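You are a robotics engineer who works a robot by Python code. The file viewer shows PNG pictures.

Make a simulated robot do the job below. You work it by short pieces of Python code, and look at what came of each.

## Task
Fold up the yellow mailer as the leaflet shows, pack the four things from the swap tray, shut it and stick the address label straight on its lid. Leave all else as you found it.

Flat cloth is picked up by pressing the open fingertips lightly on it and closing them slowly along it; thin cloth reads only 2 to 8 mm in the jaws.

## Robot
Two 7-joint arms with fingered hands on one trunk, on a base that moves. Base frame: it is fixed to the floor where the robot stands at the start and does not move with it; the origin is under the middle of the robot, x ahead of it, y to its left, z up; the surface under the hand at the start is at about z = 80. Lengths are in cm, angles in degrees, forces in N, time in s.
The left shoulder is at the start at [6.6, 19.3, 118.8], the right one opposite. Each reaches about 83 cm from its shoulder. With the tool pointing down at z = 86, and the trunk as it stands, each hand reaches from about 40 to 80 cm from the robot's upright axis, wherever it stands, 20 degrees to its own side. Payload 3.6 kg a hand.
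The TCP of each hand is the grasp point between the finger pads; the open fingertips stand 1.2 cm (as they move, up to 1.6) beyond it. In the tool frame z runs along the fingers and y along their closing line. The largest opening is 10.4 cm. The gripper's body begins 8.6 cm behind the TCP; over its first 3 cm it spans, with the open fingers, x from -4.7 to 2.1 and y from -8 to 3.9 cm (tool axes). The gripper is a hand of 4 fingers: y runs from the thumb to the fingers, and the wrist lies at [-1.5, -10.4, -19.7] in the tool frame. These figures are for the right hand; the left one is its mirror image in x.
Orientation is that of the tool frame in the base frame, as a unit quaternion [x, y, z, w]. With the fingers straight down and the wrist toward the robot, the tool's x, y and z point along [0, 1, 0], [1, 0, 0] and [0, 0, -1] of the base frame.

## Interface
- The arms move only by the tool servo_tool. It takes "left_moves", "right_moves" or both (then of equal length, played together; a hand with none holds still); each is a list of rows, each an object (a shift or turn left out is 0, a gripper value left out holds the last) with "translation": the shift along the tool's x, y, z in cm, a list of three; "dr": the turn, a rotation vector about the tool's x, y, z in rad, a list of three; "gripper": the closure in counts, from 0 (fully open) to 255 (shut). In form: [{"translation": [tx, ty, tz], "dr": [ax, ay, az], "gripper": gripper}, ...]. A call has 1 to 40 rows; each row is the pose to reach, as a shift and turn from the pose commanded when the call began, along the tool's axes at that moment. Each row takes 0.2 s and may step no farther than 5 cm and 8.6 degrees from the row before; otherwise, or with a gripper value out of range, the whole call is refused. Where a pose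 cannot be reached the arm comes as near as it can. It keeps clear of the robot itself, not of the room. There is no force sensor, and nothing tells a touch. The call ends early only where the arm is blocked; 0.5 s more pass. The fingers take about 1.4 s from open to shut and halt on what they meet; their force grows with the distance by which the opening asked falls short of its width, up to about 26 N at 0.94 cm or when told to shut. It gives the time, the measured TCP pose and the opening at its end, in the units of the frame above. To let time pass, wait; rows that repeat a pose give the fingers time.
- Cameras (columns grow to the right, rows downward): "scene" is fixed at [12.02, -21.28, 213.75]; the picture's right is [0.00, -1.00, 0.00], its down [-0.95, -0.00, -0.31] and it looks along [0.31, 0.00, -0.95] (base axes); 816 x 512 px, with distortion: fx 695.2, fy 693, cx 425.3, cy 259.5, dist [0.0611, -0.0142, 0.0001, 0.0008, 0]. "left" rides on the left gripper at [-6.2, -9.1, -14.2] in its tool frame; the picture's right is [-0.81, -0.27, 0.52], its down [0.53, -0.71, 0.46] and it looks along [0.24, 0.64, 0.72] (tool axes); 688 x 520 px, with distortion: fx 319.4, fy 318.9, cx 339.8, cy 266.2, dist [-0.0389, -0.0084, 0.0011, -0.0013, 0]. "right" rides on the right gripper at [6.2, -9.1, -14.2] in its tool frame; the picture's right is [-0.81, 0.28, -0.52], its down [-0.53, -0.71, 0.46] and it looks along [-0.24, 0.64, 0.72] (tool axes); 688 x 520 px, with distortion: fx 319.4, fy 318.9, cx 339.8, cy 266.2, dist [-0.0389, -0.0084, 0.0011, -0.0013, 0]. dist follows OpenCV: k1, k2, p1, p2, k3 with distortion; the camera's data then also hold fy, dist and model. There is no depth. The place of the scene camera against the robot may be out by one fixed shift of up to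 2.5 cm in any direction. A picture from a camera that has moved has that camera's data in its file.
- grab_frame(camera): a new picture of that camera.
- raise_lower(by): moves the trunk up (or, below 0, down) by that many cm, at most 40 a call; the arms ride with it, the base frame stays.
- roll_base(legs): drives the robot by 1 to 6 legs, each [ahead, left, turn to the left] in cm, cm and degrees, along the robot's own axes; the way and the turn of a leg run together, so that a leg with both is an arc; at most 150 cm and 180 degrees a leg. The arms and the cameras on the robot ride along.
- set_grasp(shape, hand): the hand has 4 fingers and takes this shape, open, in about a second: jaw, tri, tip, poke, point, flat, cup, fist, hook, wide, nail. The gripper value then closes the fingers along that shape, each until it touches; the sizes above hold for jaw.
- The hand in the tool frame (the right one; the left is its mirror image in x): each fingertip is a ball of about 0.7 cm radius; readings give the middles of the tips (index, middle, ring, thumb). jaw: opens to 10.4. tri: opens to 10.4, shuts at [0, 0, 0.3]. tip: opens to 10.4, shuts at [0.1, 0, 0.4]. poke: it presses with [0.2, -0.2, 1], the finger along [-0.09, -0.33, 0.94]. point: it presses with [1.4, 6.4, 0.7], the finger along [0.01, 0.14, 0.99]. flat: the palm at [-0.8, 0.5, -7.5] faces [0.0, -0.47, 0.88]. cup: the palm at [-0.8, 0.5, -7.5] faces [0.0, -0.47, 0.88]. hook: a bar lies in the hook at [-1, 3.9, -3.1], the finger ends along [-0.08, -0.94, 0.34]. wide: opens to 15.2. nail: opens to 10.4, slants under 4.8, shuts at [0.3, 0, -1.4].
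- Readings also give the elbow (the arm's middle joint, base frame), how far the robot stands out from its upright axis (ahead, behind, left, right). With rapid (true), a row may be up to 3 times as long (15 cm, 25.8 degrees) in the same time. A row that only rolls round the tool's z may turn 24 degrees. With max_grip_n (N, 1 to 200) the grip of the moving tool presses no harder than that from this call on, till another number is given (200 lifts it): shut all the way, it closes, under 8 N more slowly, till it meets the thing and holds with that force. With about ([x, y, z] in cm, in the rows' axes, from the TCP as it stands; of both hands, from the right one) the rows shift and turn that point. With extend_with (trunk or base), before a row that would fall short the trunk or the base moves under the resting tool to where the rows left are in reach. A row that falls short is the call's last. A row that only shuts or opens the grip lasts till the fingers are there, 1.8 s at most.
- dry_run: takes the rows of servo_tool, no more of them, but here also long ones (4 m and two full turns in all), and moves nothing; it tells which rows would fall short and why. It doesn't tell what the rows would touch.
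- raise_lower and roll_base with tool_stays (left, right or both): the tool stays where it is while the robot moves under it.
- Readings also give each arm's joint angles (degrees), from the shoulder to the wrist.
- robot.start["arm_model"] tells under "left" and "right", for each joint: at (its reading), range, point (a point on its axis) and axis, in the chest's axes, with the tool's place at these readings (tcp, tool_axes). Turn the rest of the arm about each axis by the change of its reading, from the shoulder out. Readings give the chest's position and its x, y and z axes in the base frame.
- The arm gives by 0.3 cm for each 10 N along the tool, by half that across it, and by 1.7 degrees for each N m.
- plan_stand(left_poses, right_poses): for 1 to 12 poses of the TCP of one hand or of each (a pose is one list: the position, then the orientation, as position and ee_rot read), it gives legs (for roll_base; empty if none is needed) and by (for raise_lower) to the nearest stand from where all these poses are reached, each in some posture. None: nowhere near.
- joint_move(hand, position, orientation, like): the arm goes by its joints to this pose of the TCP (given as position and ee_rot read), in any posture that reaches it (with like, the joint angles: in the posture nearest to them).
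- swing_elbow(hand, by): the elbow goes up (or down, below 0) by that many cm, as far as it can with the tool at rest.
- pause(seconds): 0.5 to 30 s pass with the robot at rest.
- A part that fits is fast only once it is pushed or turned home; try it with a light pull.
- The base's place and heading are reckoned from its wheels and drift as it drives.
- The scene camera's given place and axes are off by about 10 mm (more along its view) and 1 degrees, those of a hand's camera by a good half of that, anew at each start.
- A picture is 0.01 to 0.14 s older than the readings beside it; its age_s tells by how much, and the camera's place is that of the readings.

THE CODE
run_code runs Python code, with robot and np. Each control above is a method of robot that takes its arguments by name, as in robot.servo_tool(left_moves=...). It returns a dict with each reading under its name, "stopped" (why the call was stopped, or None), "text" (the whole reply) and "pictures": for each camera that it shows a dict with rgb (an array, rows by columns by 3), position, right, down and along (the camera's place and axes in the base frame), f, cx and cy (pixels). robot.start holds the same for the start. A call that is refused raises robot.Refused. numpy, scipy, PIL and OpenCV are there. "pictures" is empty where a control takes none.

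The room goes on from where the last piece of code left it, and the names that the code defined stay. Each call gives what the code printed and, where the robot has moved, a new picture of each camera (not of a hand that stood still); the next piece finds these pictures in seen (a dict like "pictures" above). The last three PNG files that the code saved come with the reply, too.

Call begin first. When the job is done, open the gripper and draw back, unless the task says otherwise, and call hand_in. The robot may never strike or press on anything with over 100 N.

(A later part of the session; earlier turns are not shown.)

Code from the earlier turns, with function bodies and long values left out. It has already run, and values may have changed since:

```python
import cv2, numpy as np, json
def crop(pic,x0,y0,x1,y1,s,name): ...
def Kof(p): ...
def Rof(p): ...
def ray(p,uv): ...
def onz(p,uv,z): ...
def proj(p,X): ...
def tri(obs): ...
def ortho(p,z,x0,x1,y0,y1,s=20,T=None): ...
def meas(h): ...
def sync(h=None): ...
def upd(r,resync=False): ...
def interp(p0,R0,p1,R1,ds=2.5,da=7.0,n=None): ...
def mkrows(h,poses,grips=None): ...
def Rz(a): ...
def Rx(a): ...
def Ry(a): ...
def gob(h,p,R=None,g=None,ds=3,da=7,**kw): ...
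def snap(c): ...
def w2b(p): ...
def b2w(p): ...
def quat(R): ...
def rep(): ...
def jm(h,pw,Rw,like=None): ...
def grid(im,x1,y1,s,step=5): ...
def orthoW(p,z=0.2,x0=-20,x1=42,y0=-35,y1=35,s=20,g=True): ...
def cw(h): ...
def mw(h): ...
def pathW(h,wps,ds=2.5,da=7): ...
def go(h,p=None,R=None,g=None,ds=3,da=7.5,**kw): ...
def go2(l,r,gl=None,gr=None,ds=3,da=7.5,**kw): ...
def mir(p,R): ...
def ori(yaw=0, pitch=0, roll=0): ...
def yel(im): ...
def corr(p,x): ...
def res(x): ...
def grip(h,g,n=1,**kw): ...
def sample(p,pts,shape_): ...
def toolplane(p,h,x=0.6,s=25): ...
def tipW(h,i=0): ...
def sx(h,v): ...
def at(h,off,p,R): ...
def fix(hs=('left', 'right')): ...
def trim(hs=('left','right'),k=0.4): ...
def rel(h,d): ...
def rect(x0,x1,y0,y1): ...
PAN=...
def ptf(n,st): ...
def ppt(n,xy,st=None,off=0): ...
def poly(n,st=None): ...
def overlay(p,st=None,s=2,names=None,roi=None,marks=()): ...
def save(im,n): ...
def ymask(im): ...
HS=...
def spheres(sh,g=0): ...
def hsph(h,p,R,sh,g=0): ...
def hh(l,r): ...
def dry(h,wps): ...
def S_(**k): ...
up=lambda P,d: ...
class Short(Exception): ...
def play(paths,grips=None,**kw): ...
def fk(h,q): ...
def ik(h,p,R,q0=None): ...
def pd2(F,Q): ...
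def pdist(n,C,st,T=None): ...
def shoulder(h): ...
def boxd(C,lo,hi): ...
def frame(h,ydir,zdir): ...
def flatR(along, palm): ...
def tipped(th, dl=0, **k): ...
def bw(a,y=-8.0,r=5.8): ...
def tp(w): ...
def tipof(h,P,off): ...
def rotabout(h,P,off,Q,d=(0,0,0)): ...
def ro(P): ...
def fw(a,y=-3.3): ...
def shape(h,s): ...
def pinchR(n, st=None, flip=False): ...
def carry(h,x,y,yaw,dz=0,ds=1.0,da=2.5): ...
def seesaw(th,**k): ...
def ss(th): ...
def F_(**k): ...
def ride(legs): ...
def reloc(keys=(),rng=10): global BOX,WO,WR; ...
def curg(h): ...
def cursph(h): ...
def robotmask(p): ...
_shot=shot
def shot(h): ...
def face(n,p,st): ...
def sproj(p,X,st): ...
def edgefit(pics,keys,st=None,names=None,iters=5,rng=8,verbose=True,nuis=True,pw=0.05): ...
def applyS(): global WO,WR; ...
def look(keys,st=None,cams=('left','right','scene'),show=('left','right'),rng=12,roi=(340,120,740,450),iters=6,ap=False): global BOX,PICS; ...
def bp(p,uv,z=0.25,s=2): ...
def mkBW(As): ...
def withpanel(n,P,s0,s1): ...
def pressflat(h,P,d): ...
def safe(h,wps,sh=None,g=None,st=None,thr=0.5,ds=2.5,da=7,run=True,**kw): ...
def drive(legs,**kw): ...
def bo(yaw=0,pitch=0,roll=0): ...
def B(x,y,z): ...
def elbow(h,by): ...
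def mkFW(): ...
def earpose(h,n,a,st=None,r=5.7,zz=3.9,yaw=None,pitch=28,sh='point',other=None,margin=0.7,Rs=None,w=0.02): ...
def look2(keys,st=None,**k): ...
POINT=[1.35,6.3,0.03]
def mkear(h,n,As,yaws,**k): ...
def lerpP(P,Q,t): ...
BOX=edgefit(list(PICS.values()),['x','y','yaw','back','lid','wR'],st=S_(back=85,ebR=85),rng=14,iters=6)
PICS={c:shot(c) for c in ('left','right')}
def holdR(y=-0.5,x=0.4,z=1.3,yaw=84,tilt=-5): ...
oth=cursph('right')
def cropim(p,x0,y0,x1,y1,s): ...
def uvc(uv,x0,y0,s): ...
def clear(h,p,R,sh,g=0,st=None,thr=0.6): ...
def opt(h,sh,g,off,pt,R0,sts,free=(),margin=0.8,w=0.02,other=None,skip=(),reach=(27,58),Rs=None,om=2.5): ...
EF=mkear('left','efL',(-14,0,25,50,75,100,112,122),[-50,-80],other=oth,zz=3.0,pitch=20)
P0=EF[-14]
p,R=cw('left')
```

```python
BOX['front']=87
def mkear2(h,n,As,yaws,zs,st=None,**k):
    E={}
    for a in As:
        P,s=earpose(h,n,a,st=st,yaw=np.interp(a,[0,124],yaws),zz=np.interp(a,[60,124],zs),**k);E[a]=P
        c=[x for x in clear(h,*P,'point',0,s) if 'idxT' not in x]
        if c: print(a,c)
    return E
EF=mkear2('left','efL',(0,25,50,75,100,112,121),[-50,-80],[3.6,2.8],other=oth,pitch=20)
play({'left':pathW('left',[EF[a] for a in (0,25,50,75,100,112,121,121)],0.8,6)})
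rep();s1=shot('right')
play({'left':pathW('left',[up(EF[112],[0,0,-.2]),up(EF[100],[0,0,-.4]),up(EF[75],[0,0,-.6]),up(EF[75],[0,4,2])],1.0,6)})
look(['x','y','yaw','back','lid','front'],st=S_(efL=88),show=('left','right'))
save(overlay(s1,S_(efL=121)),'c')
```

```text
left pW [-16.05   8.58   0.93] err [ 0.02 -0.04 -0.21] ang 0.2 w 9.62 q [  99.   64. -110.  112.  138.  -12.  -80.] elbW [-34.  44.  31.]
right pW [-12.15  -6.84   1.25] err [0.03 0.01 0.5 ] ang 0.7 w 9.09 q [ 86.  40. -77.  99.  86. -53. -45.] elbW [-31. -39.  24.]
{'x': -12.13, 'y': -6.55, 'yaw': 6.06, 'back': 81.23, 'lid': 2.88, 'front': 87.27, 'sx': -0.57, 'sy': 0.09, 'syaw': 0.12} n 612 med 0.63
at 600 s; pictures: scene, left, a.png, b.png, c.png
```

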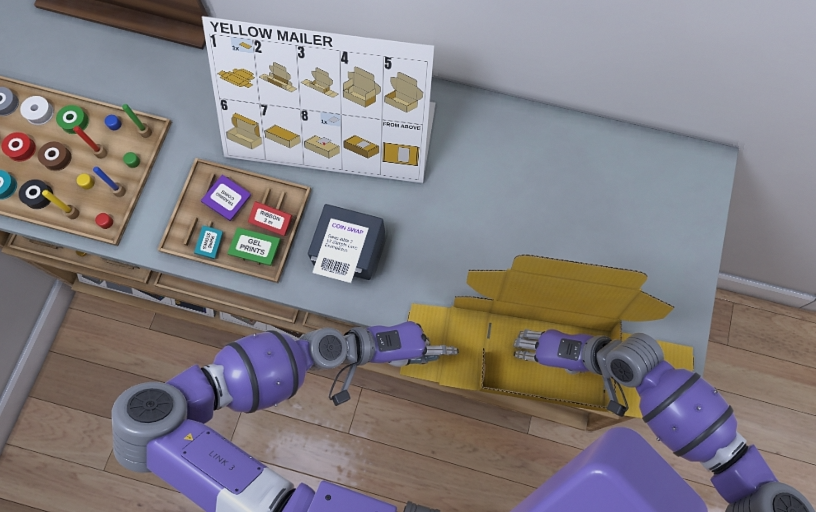

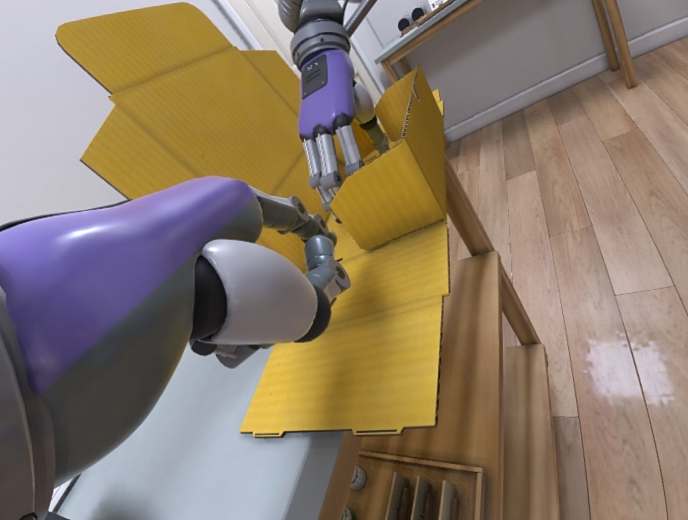

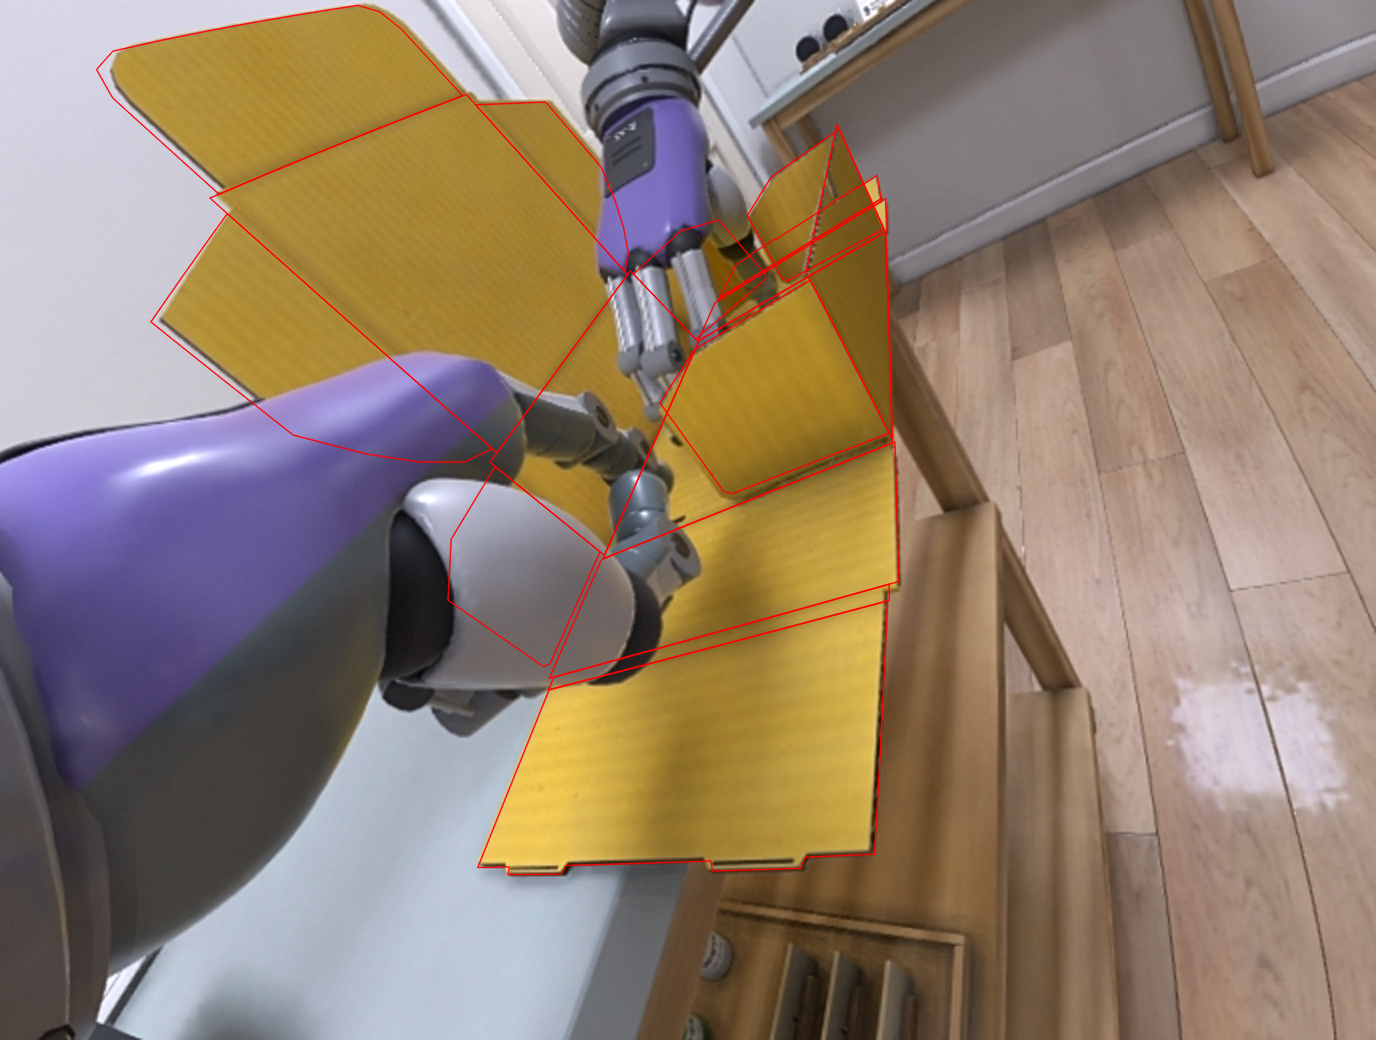

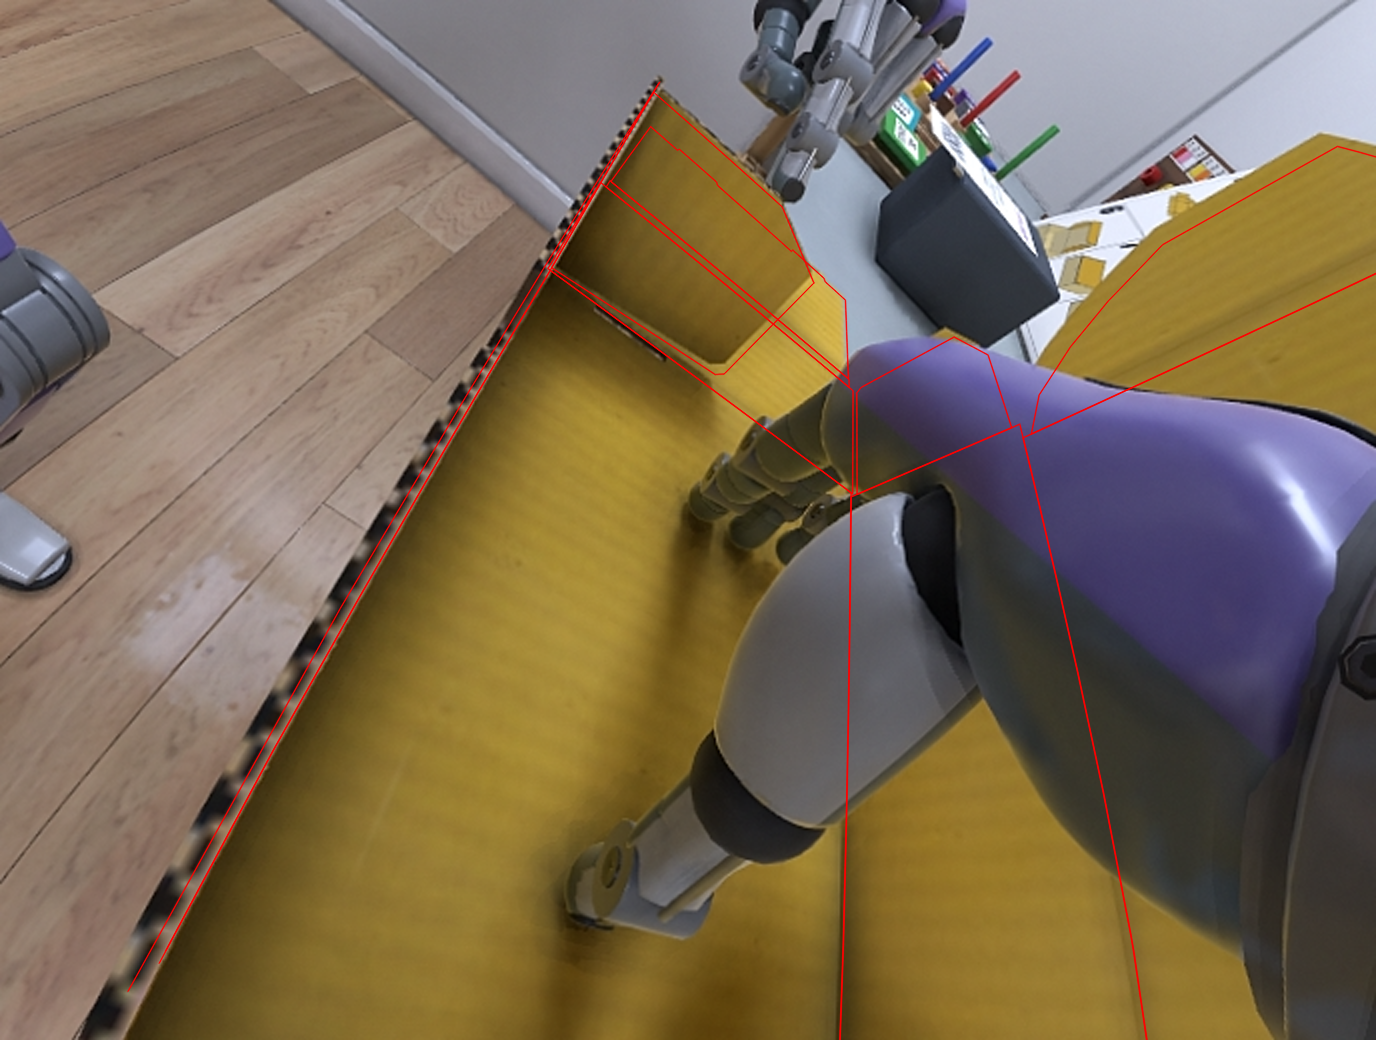

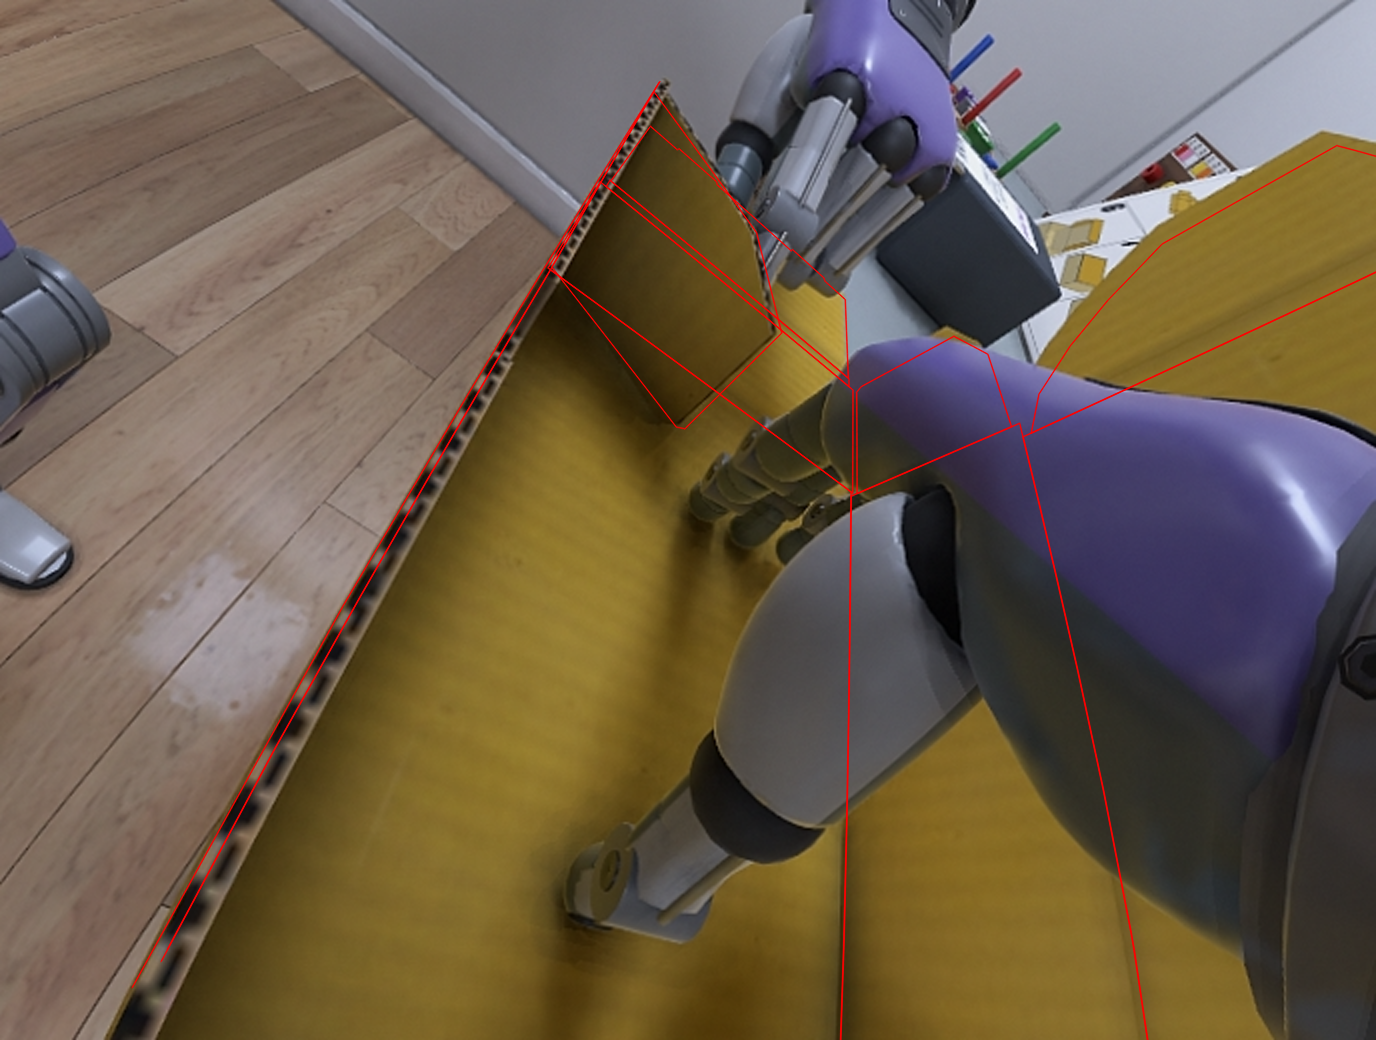

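```python
BOX.update(efL=86,back=82.5,lid=1.5)
EB=mkear2('left','ebL',(25,50,75,100,112,123),[-92,-75],[3.8,2.6],other=oth,pitch=15,st=S_(back=87))
EB.update(mkear2('left','ebL',(-14,0),[-92,-75],[3.8,2.6],other=oth,pitch=15))
p,R=cw('left')
P0=EB[-14]
safe('left',[(p+[3,1,2],R),up(P0,[-3,3,2.5]),up(P0,[0,3,2]),P0])
rep()
print(dry('left',[EB[a] for a in (0,25,50,75,100,112,123)]))
PICS={c:shot(c) for c in ('left','right')}
save(overlay(PICS['left']),'a');save(overlay(PICS['right']),'b')
```

```text
left pW [-2.71 17.82  1.87] err [ 0.02  0.04 -0.09] ang 0.1 w 0.0 q [ 96.  49. -91.  64. 143. -59. -95.] elbW [-29.  39.  29.]
right pW [-12.12  -6.82   1.26] err [0.06 0.04 0.51] ang 0.8 w 9.09 q [ 85.  40. -77.  99.  87. -53. -46.] elbW [-31. -39.  24.]
['every row is in reach']
at 606 s; pictures: scene, left, a.png, b.png
```

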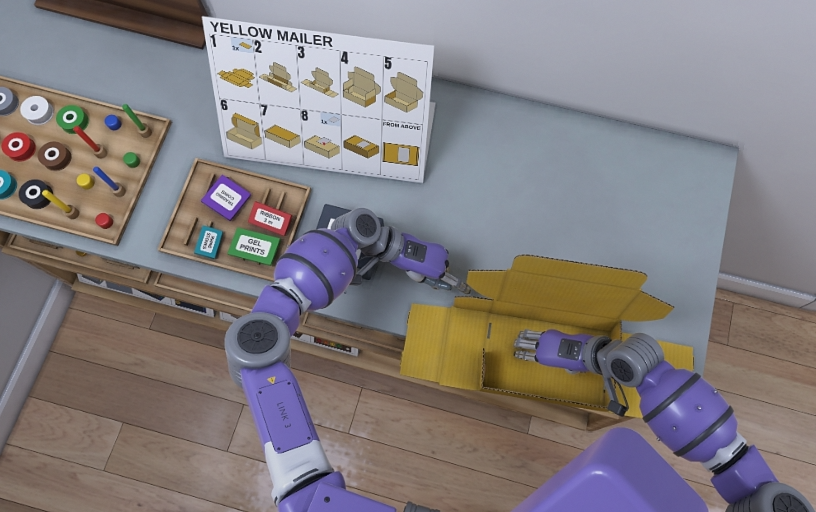

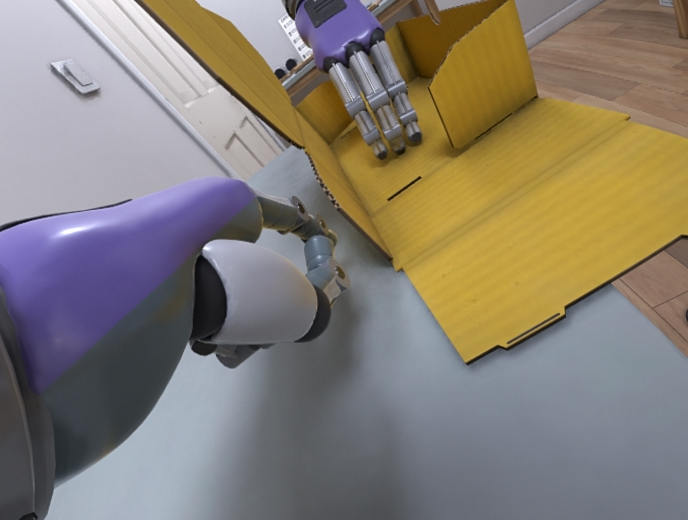

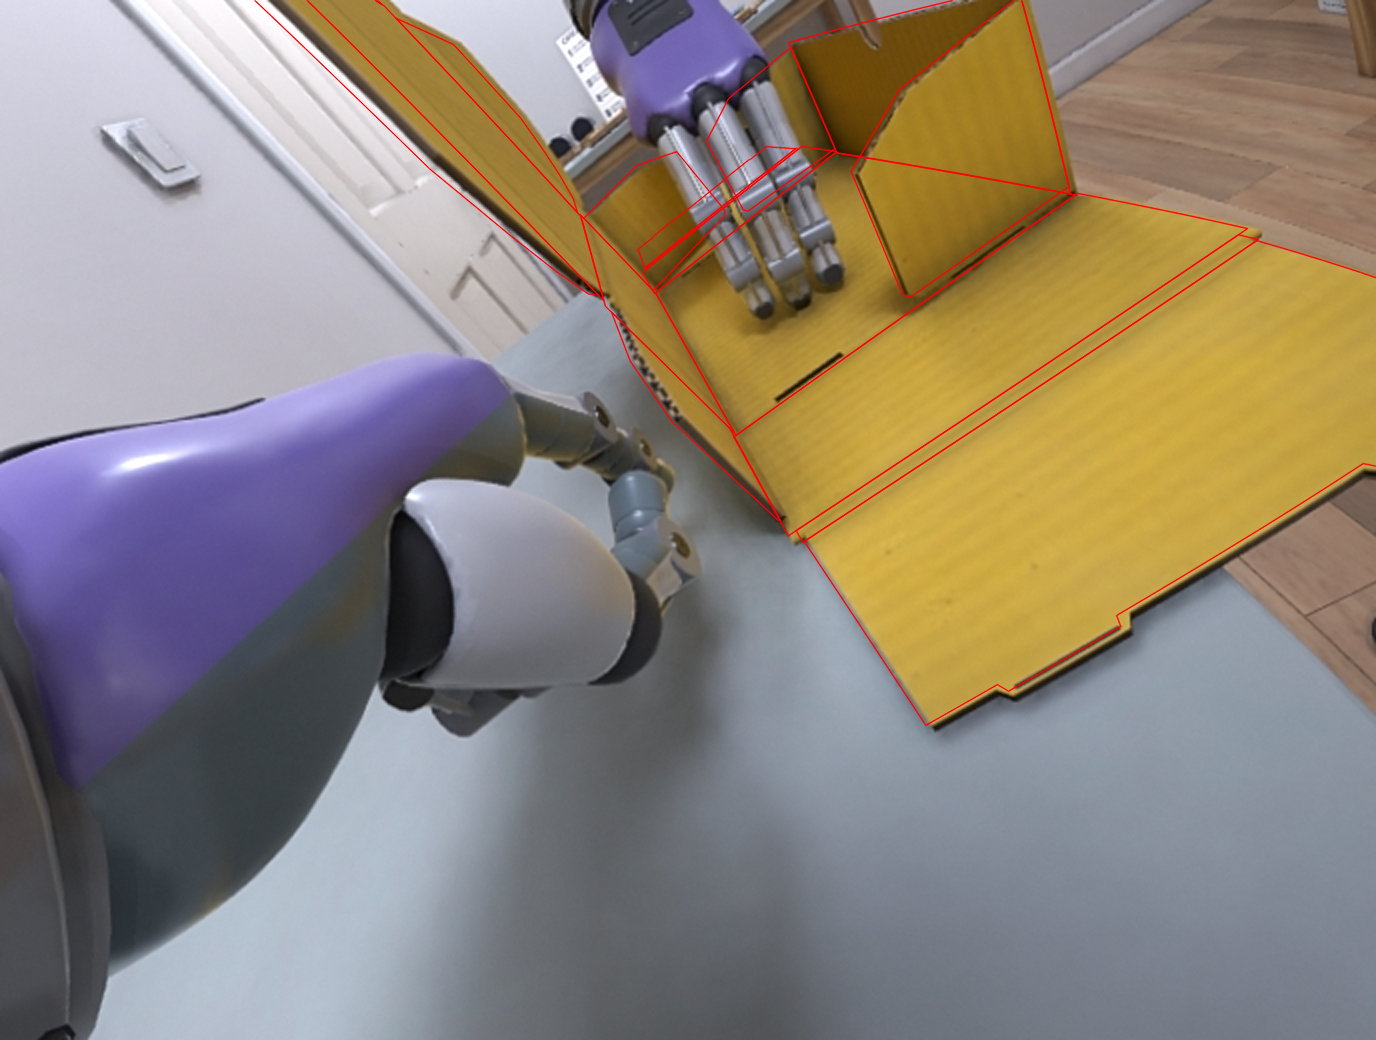

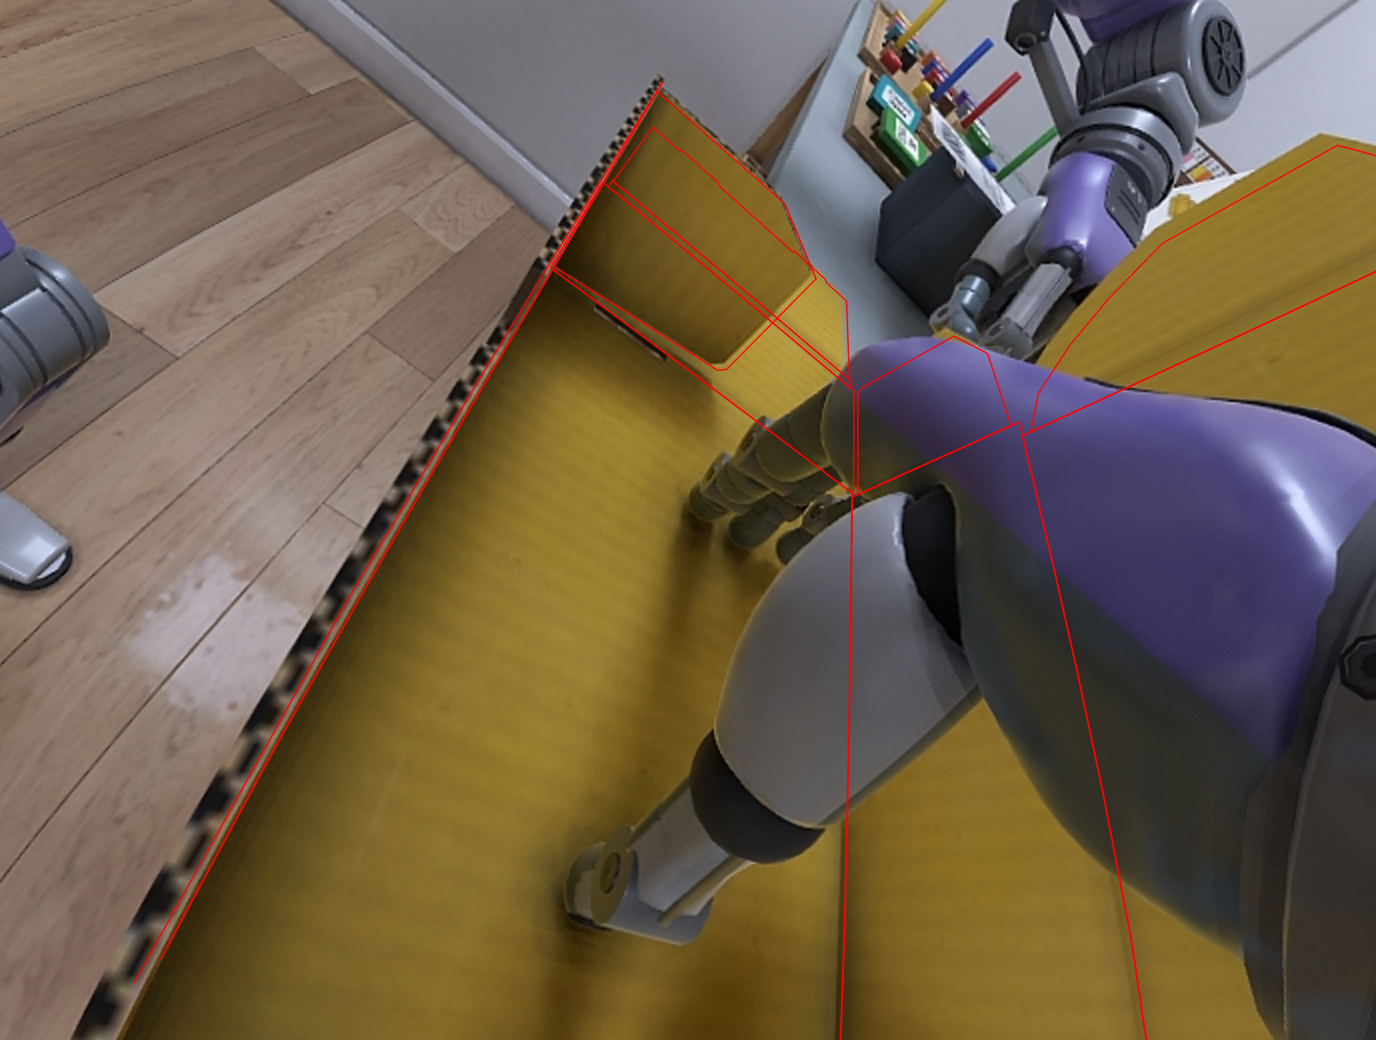

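```python
play({'left':pathW('left',[EB[a] for a in (0,25,50,75,100,112,123,123)],0.8,6)})
rep();s1=shot('right')
play({'left':pathW('left',[up(EB[112],[0,0,-.3]),up(EB[100],[0,0,-.6]),up(EB[75],[0,0,-.9]),up(EB[75],[-1,4,2])],1.0,6)})
look(['x','y','yaw','back','lid','front'],st=S_(ebL=88,back=85),show=('left','right'))
save(overlay(_shot('scene'),s=4,roi=(420,230,700,450)),'c')
```

```text
left pW [-11.73   9.19   1.62] err [-0.23 -0.06  0.18] ang 0.4 w 9.6 q [  98.   61. -103.  106.  113.  -18.  -50.] elbW [-33.  43.  31.]
right pW [-12.13  -6.8    1.26] err [0.05 0.06 0.51] ang 0.8 w 9.12 q [ 86.  40. -77.  99.  87. -53. -46.] elbW [-31. -39.  24.]
{'x': -12.26, 'y': -6.4, 'yaw': 6.07, 'back': 87.9, 'lid': 1.5, 'front': 87.63, 'sx': -0.38, 'sy': -0.08, 'syaw': 0.13} n 594 med 0.73
at 620 s; pictures: scene, left, a.png, b.png, c.png
```

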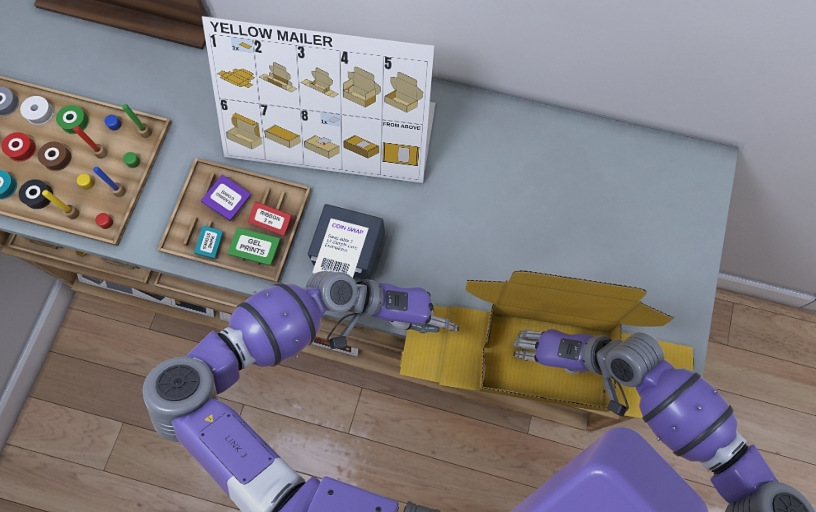

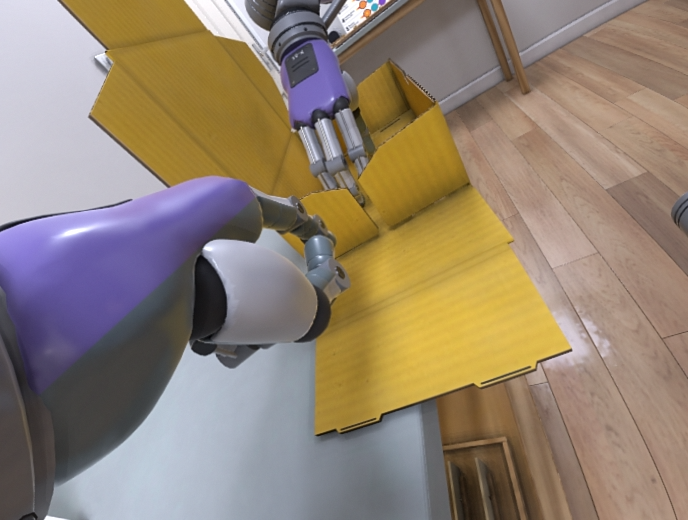

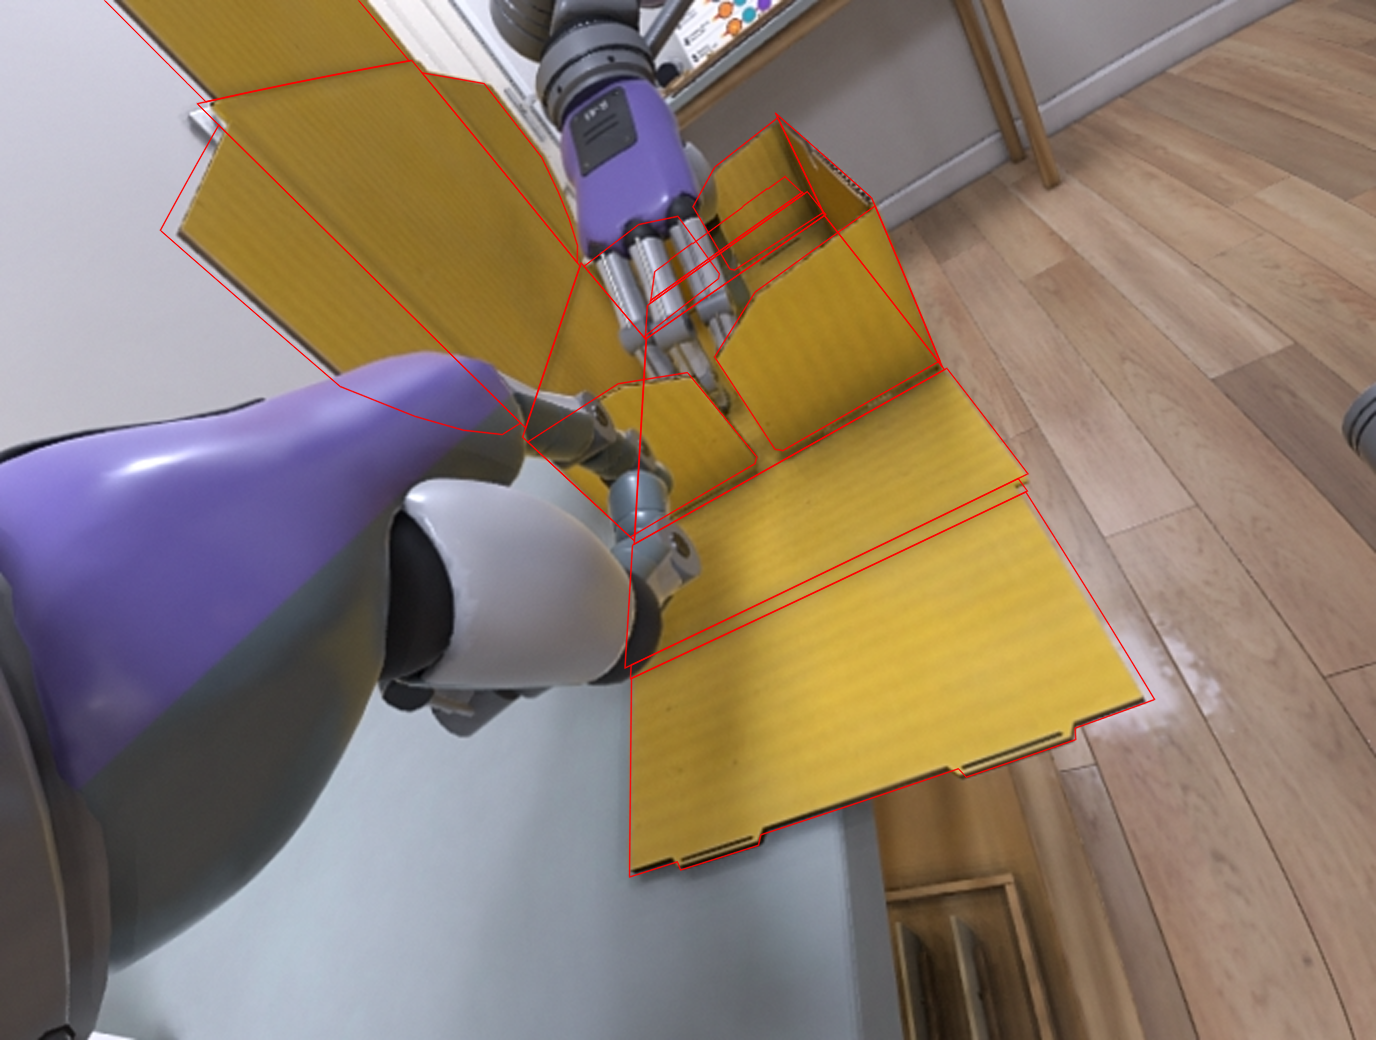

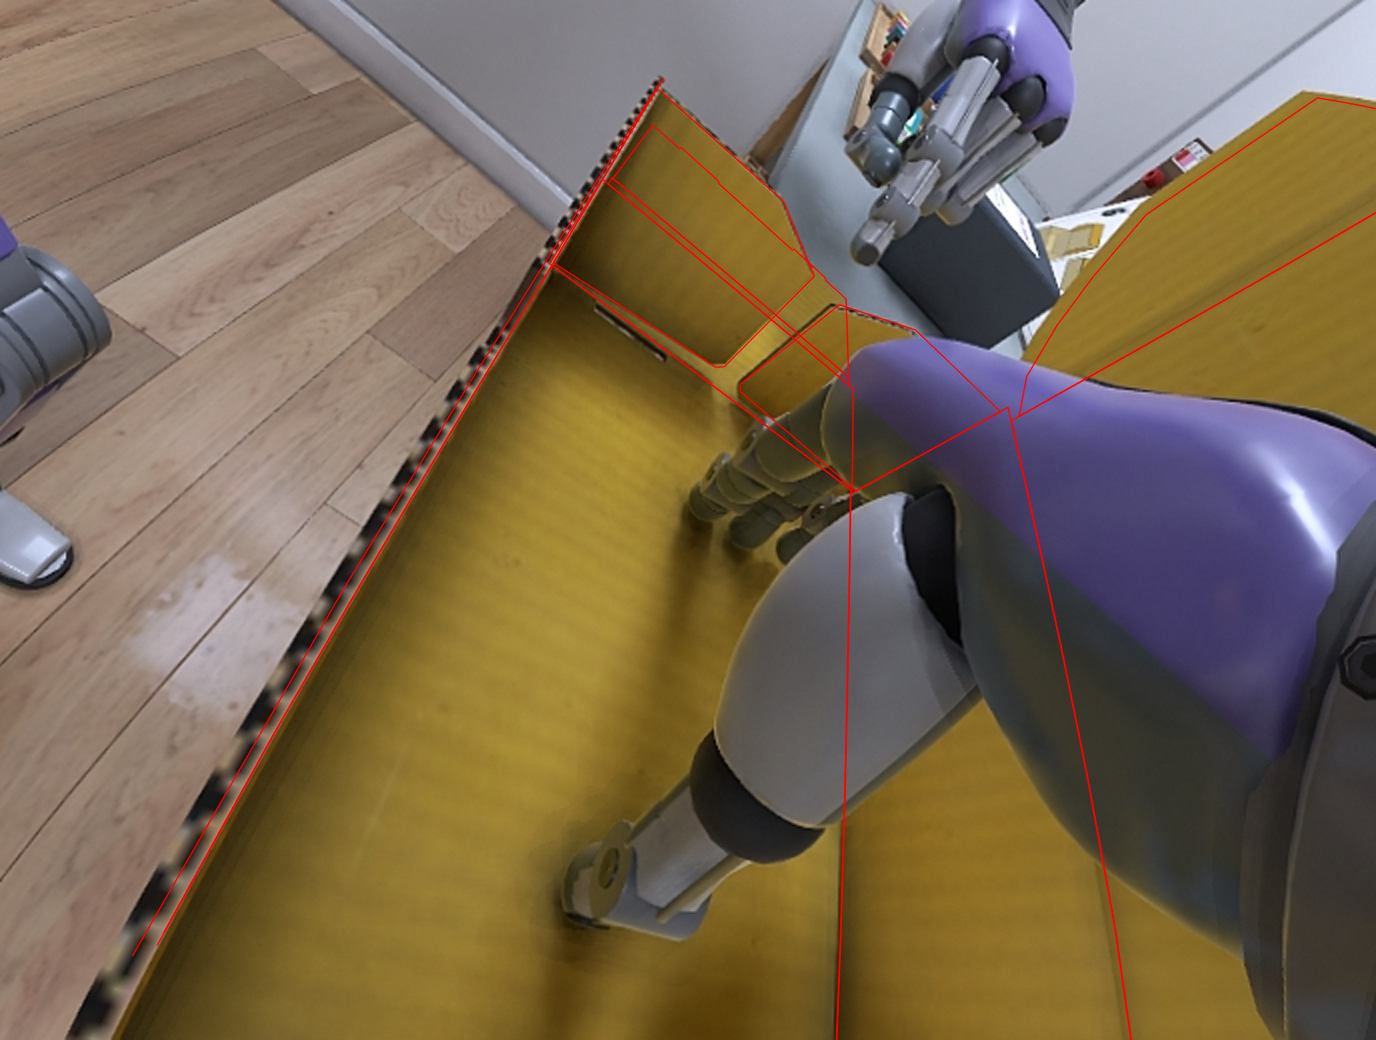

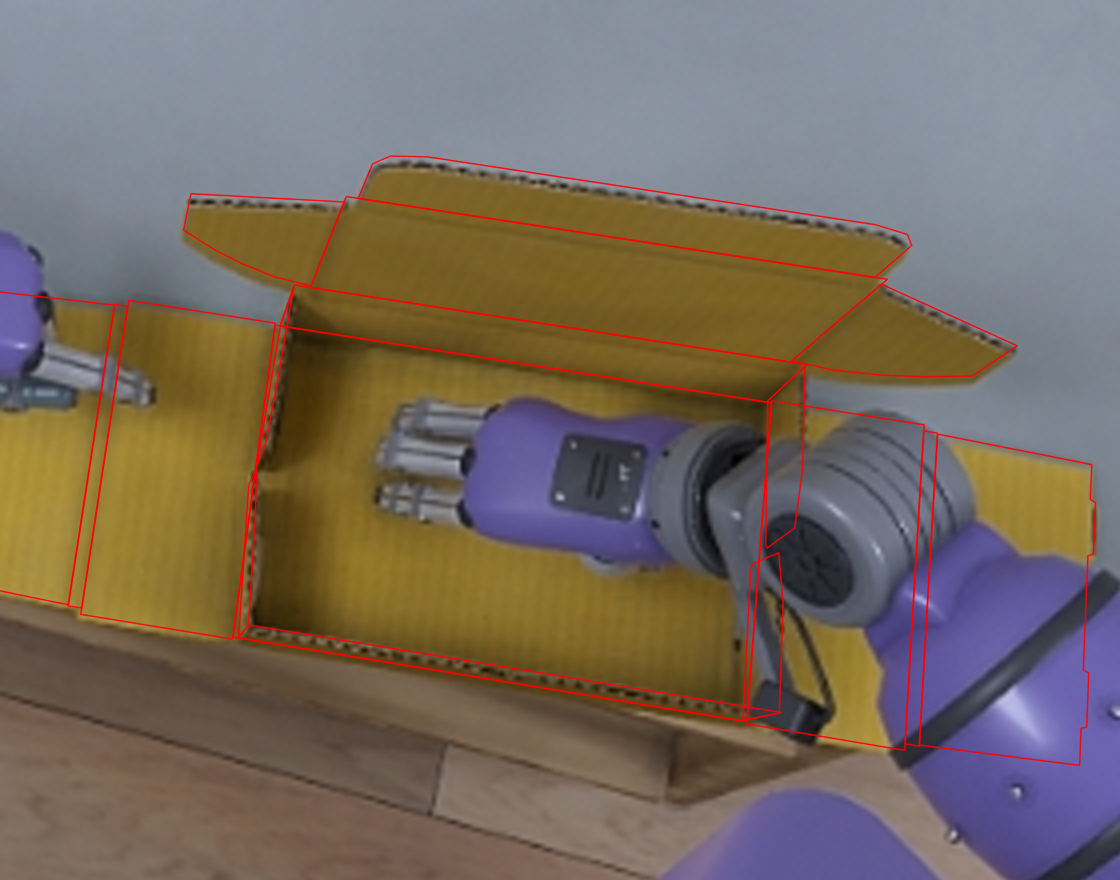

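```python
BOX.update(ebL=89,efL=86,back=88.5)
print(PAN['sideL'],PAN['spL'],PAN['inL'],PAN['wL'],PAN['efL'],sep='\n')
for k in sorted(HS): 
    if k[0]=='jaw': print(k,HS[k])
def tipoff(sh,g,name):
    n,c,r=spheres(sh,g);return c[n.index(name)]
def liftposes(h,As,yaws,pitches,g=90,xs=-5.0,ys=25.5,other=None):
    S=h[0].upper();sy=1 if S=='L' else -1;E={}
    for a in As:
        aa=max(a,0);e=min(aa,30)*0.4;s=S_(**{'side'+S:aa,'sp'+S:e,'in'+S:e})
        pt=ppt('in'+S,(xs,sy*ys),s,off=-0.85 if a>=0 else -2.2)
        P=opt(h,'jaw',g,tipoff('jaw',g,'thbT'),pt,bo(-sy*np.interp(a,[0,90],yaws),np.interp(a,[0,90],pitches)),[s],free=('thbT','thb'),other=other,w=0.05)
        E[a]=P;print(a,P[0],np.round(P[1][:,2],2),ik(h,*P),clear(h,*P,'jaw',g,s))
    return E
LP=liftposes('left',(-1,0,10,20,30,45,60,75,88),[65,80],[62,35])
```

```text
('base', (0, 12.05), (1, 0), [(-7.75, 12.05), (7.75, 12.05), (7.75, 19.3), (-7.75, 19.3)])
('sideL', (0, 19.3), (1, 0), [(-7.45, 19.3), (7.45, 19.3), (7.45, 19.95), (-7.45, 19.95)])
('spL', (0, 19.95), (1, 0), [(-7.4, 19.95), (-7.1, 27.2), (-5.4, 27.2), (-5.3, 27.45), (-2.8, 27.45), (-2.7, 27.2), (2.7, 27.2), (2.8, 27.45), (5.3, 27.45), (5.4, 27.2), (7.1, 27.2), (7.4, 19.95)])
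('lid', (0, 11.05), (1, 0), [(15.2, 11.05), (15.8, 12.8), (17.3, 14.5), (19, 15.9), (21.3, 17.35), (27, 17.35), (29.1, 11.05)])
('front', (0, 11.8), (1, 0), [(-7.95, 11.8), (-7.95, 18.8), (-8.2, 19.05), (-13.1, 19.05), (-14.35, 16.6), (-14.6, 11.8)])
('jaw', 0) ([(4.9, -3.5), (5.6, -1.1), (5.85, 0.33)], None, [(0.3, -4.1, -4.9), (0, -5.3, -1.7), (0, -5.86, 0.24)])
('jaw', 128) ([(4.8, -3.4), (4.3, -0.9), (3.25, 0.37)], None, [(0.3, -4, -4.9), (0, -3.8, -1.5), (0, -3.26, 0.33)])
('jaw', 255) ([(2.2, -3.3), (1.3, -0.9), (0.5, 0.34)], None, [(0.3, -2.6, -4.8), (0, -1.4, -1.5), (0, -0.6, 0.22)])
-1 [-19.09  17.04   1.65] [ 0.46 -0.76 -0.47] (array([   7.,   45.,   -8.,   93.,  161.,  -57., -127.]), 0.0, array([-55.,  40.,  15.])) ['inL:thb 0.1']
0 [-19.09  17.04   3.  ] [ 0.46 -0.76 -0.47] (array([   5.,   46.,   -6.,   96.,  161.,  -55., -125.]), 0.0, array([-55.,  41.,  16.])) ['inL:thb -0.8']
10 [-19.02  16.71   6.09] [ 0.42 -0.75 -0.52] (array([   3.,   51.,   -4.,  104.,  161.,  -49., -121.]), 0.0, array([-55.,  43.,  18.])) ['inL:thb -0.4']
20 [-18.88  15.59   9.02] [ 0.39 -0.73 -0.56] (array([   2.,   53.,   -0.,  111.,  155.,  -44., -111.]), 0.0, array([-55.,  44.,  19.])) ['inL:thbT 0.0']
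30 [-18.68  13.74  11.6 ] [ 0.35 -0.72 -0.6 ] (array([   4.,   57.,   -0.,  118.,  151.,  -38., -103.]), 0.0, array([-53.,  45.,  21.])) ['inL:thbT 0.0']
45 [-18.4   11.03  13.92] [ 0.3  -0.69 -0.66] (array([  14.,   71.,  -14.,  124.,  161.,  -27., -106.]), 0.0, array([-49.,  48.,  26.])) ['inL:thbT 0.0']
60 [-18.09   7.77  15.5 ] [ 0.25 -0.65 -0.72] (array([  46.,   77.,  -45.,  128.,  161.,  -18., -100.]), 0.0, array([-44.,  48.,  30.])) ['inL:thbT 0.0']
75 [-17.78   4.16  16.22] [ 0.2  -0.6  -0.77] (array([ 80.,  74., -76., 129., 142., -12., -77.]), 0.0, array([-40.,  47.,  31.])) ['inL:thbT 0.0']
88 [-17.51   0.93  16.09] [ 0.16 -0.56 -0.81] (array([ 105.,   67., -101.,  129.,  129.,   -7.,  -59.]), 0.0, array([-35.,  45.,  34.])) ['inL:thbT 0.0']
at 620 s; pictures: none, as the robot has not moved
```

```python
Rp=bo(-50,35)
def Pw(x,y=14.0,z=16.0): return at('left',POINT,B(x,y,z),Rp)
print(ik('left',*Pw(8.9)),clear('left',*Pw(8.9),'point',0,S_(back=83.5,lid=0)))
p,R=cw('left')
safe('left',[(p+[-2,2,6],R),Pw(3,17),Pw(5.5)])
go('left',*Pw(9.0),ds=0.5)
go('left',*Pw(4,16),ds=0.7)
look(['x','y','yaw','back','lid','front','wL'],st=S_(back=86),show=('left','right'))
```

```text
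(array([ 95.,  76., -96., 121., 148.,   8., -75.]), 0.0, array([-40.,  47.,  33.])) ['wL:idxT -0.3']
{'x': -12.25, 'y': -6.31, 'yaw': 6.11, 'back': 78.35, 'lid': 3.51, 'front': 87.41, 'wL': 4.82, 'sx': -0.45, 'sy': -0.17, 'syaw': -0.07} n 670 med 0.76
at 632 s; pictures: scene, left, a.png, b.png
```

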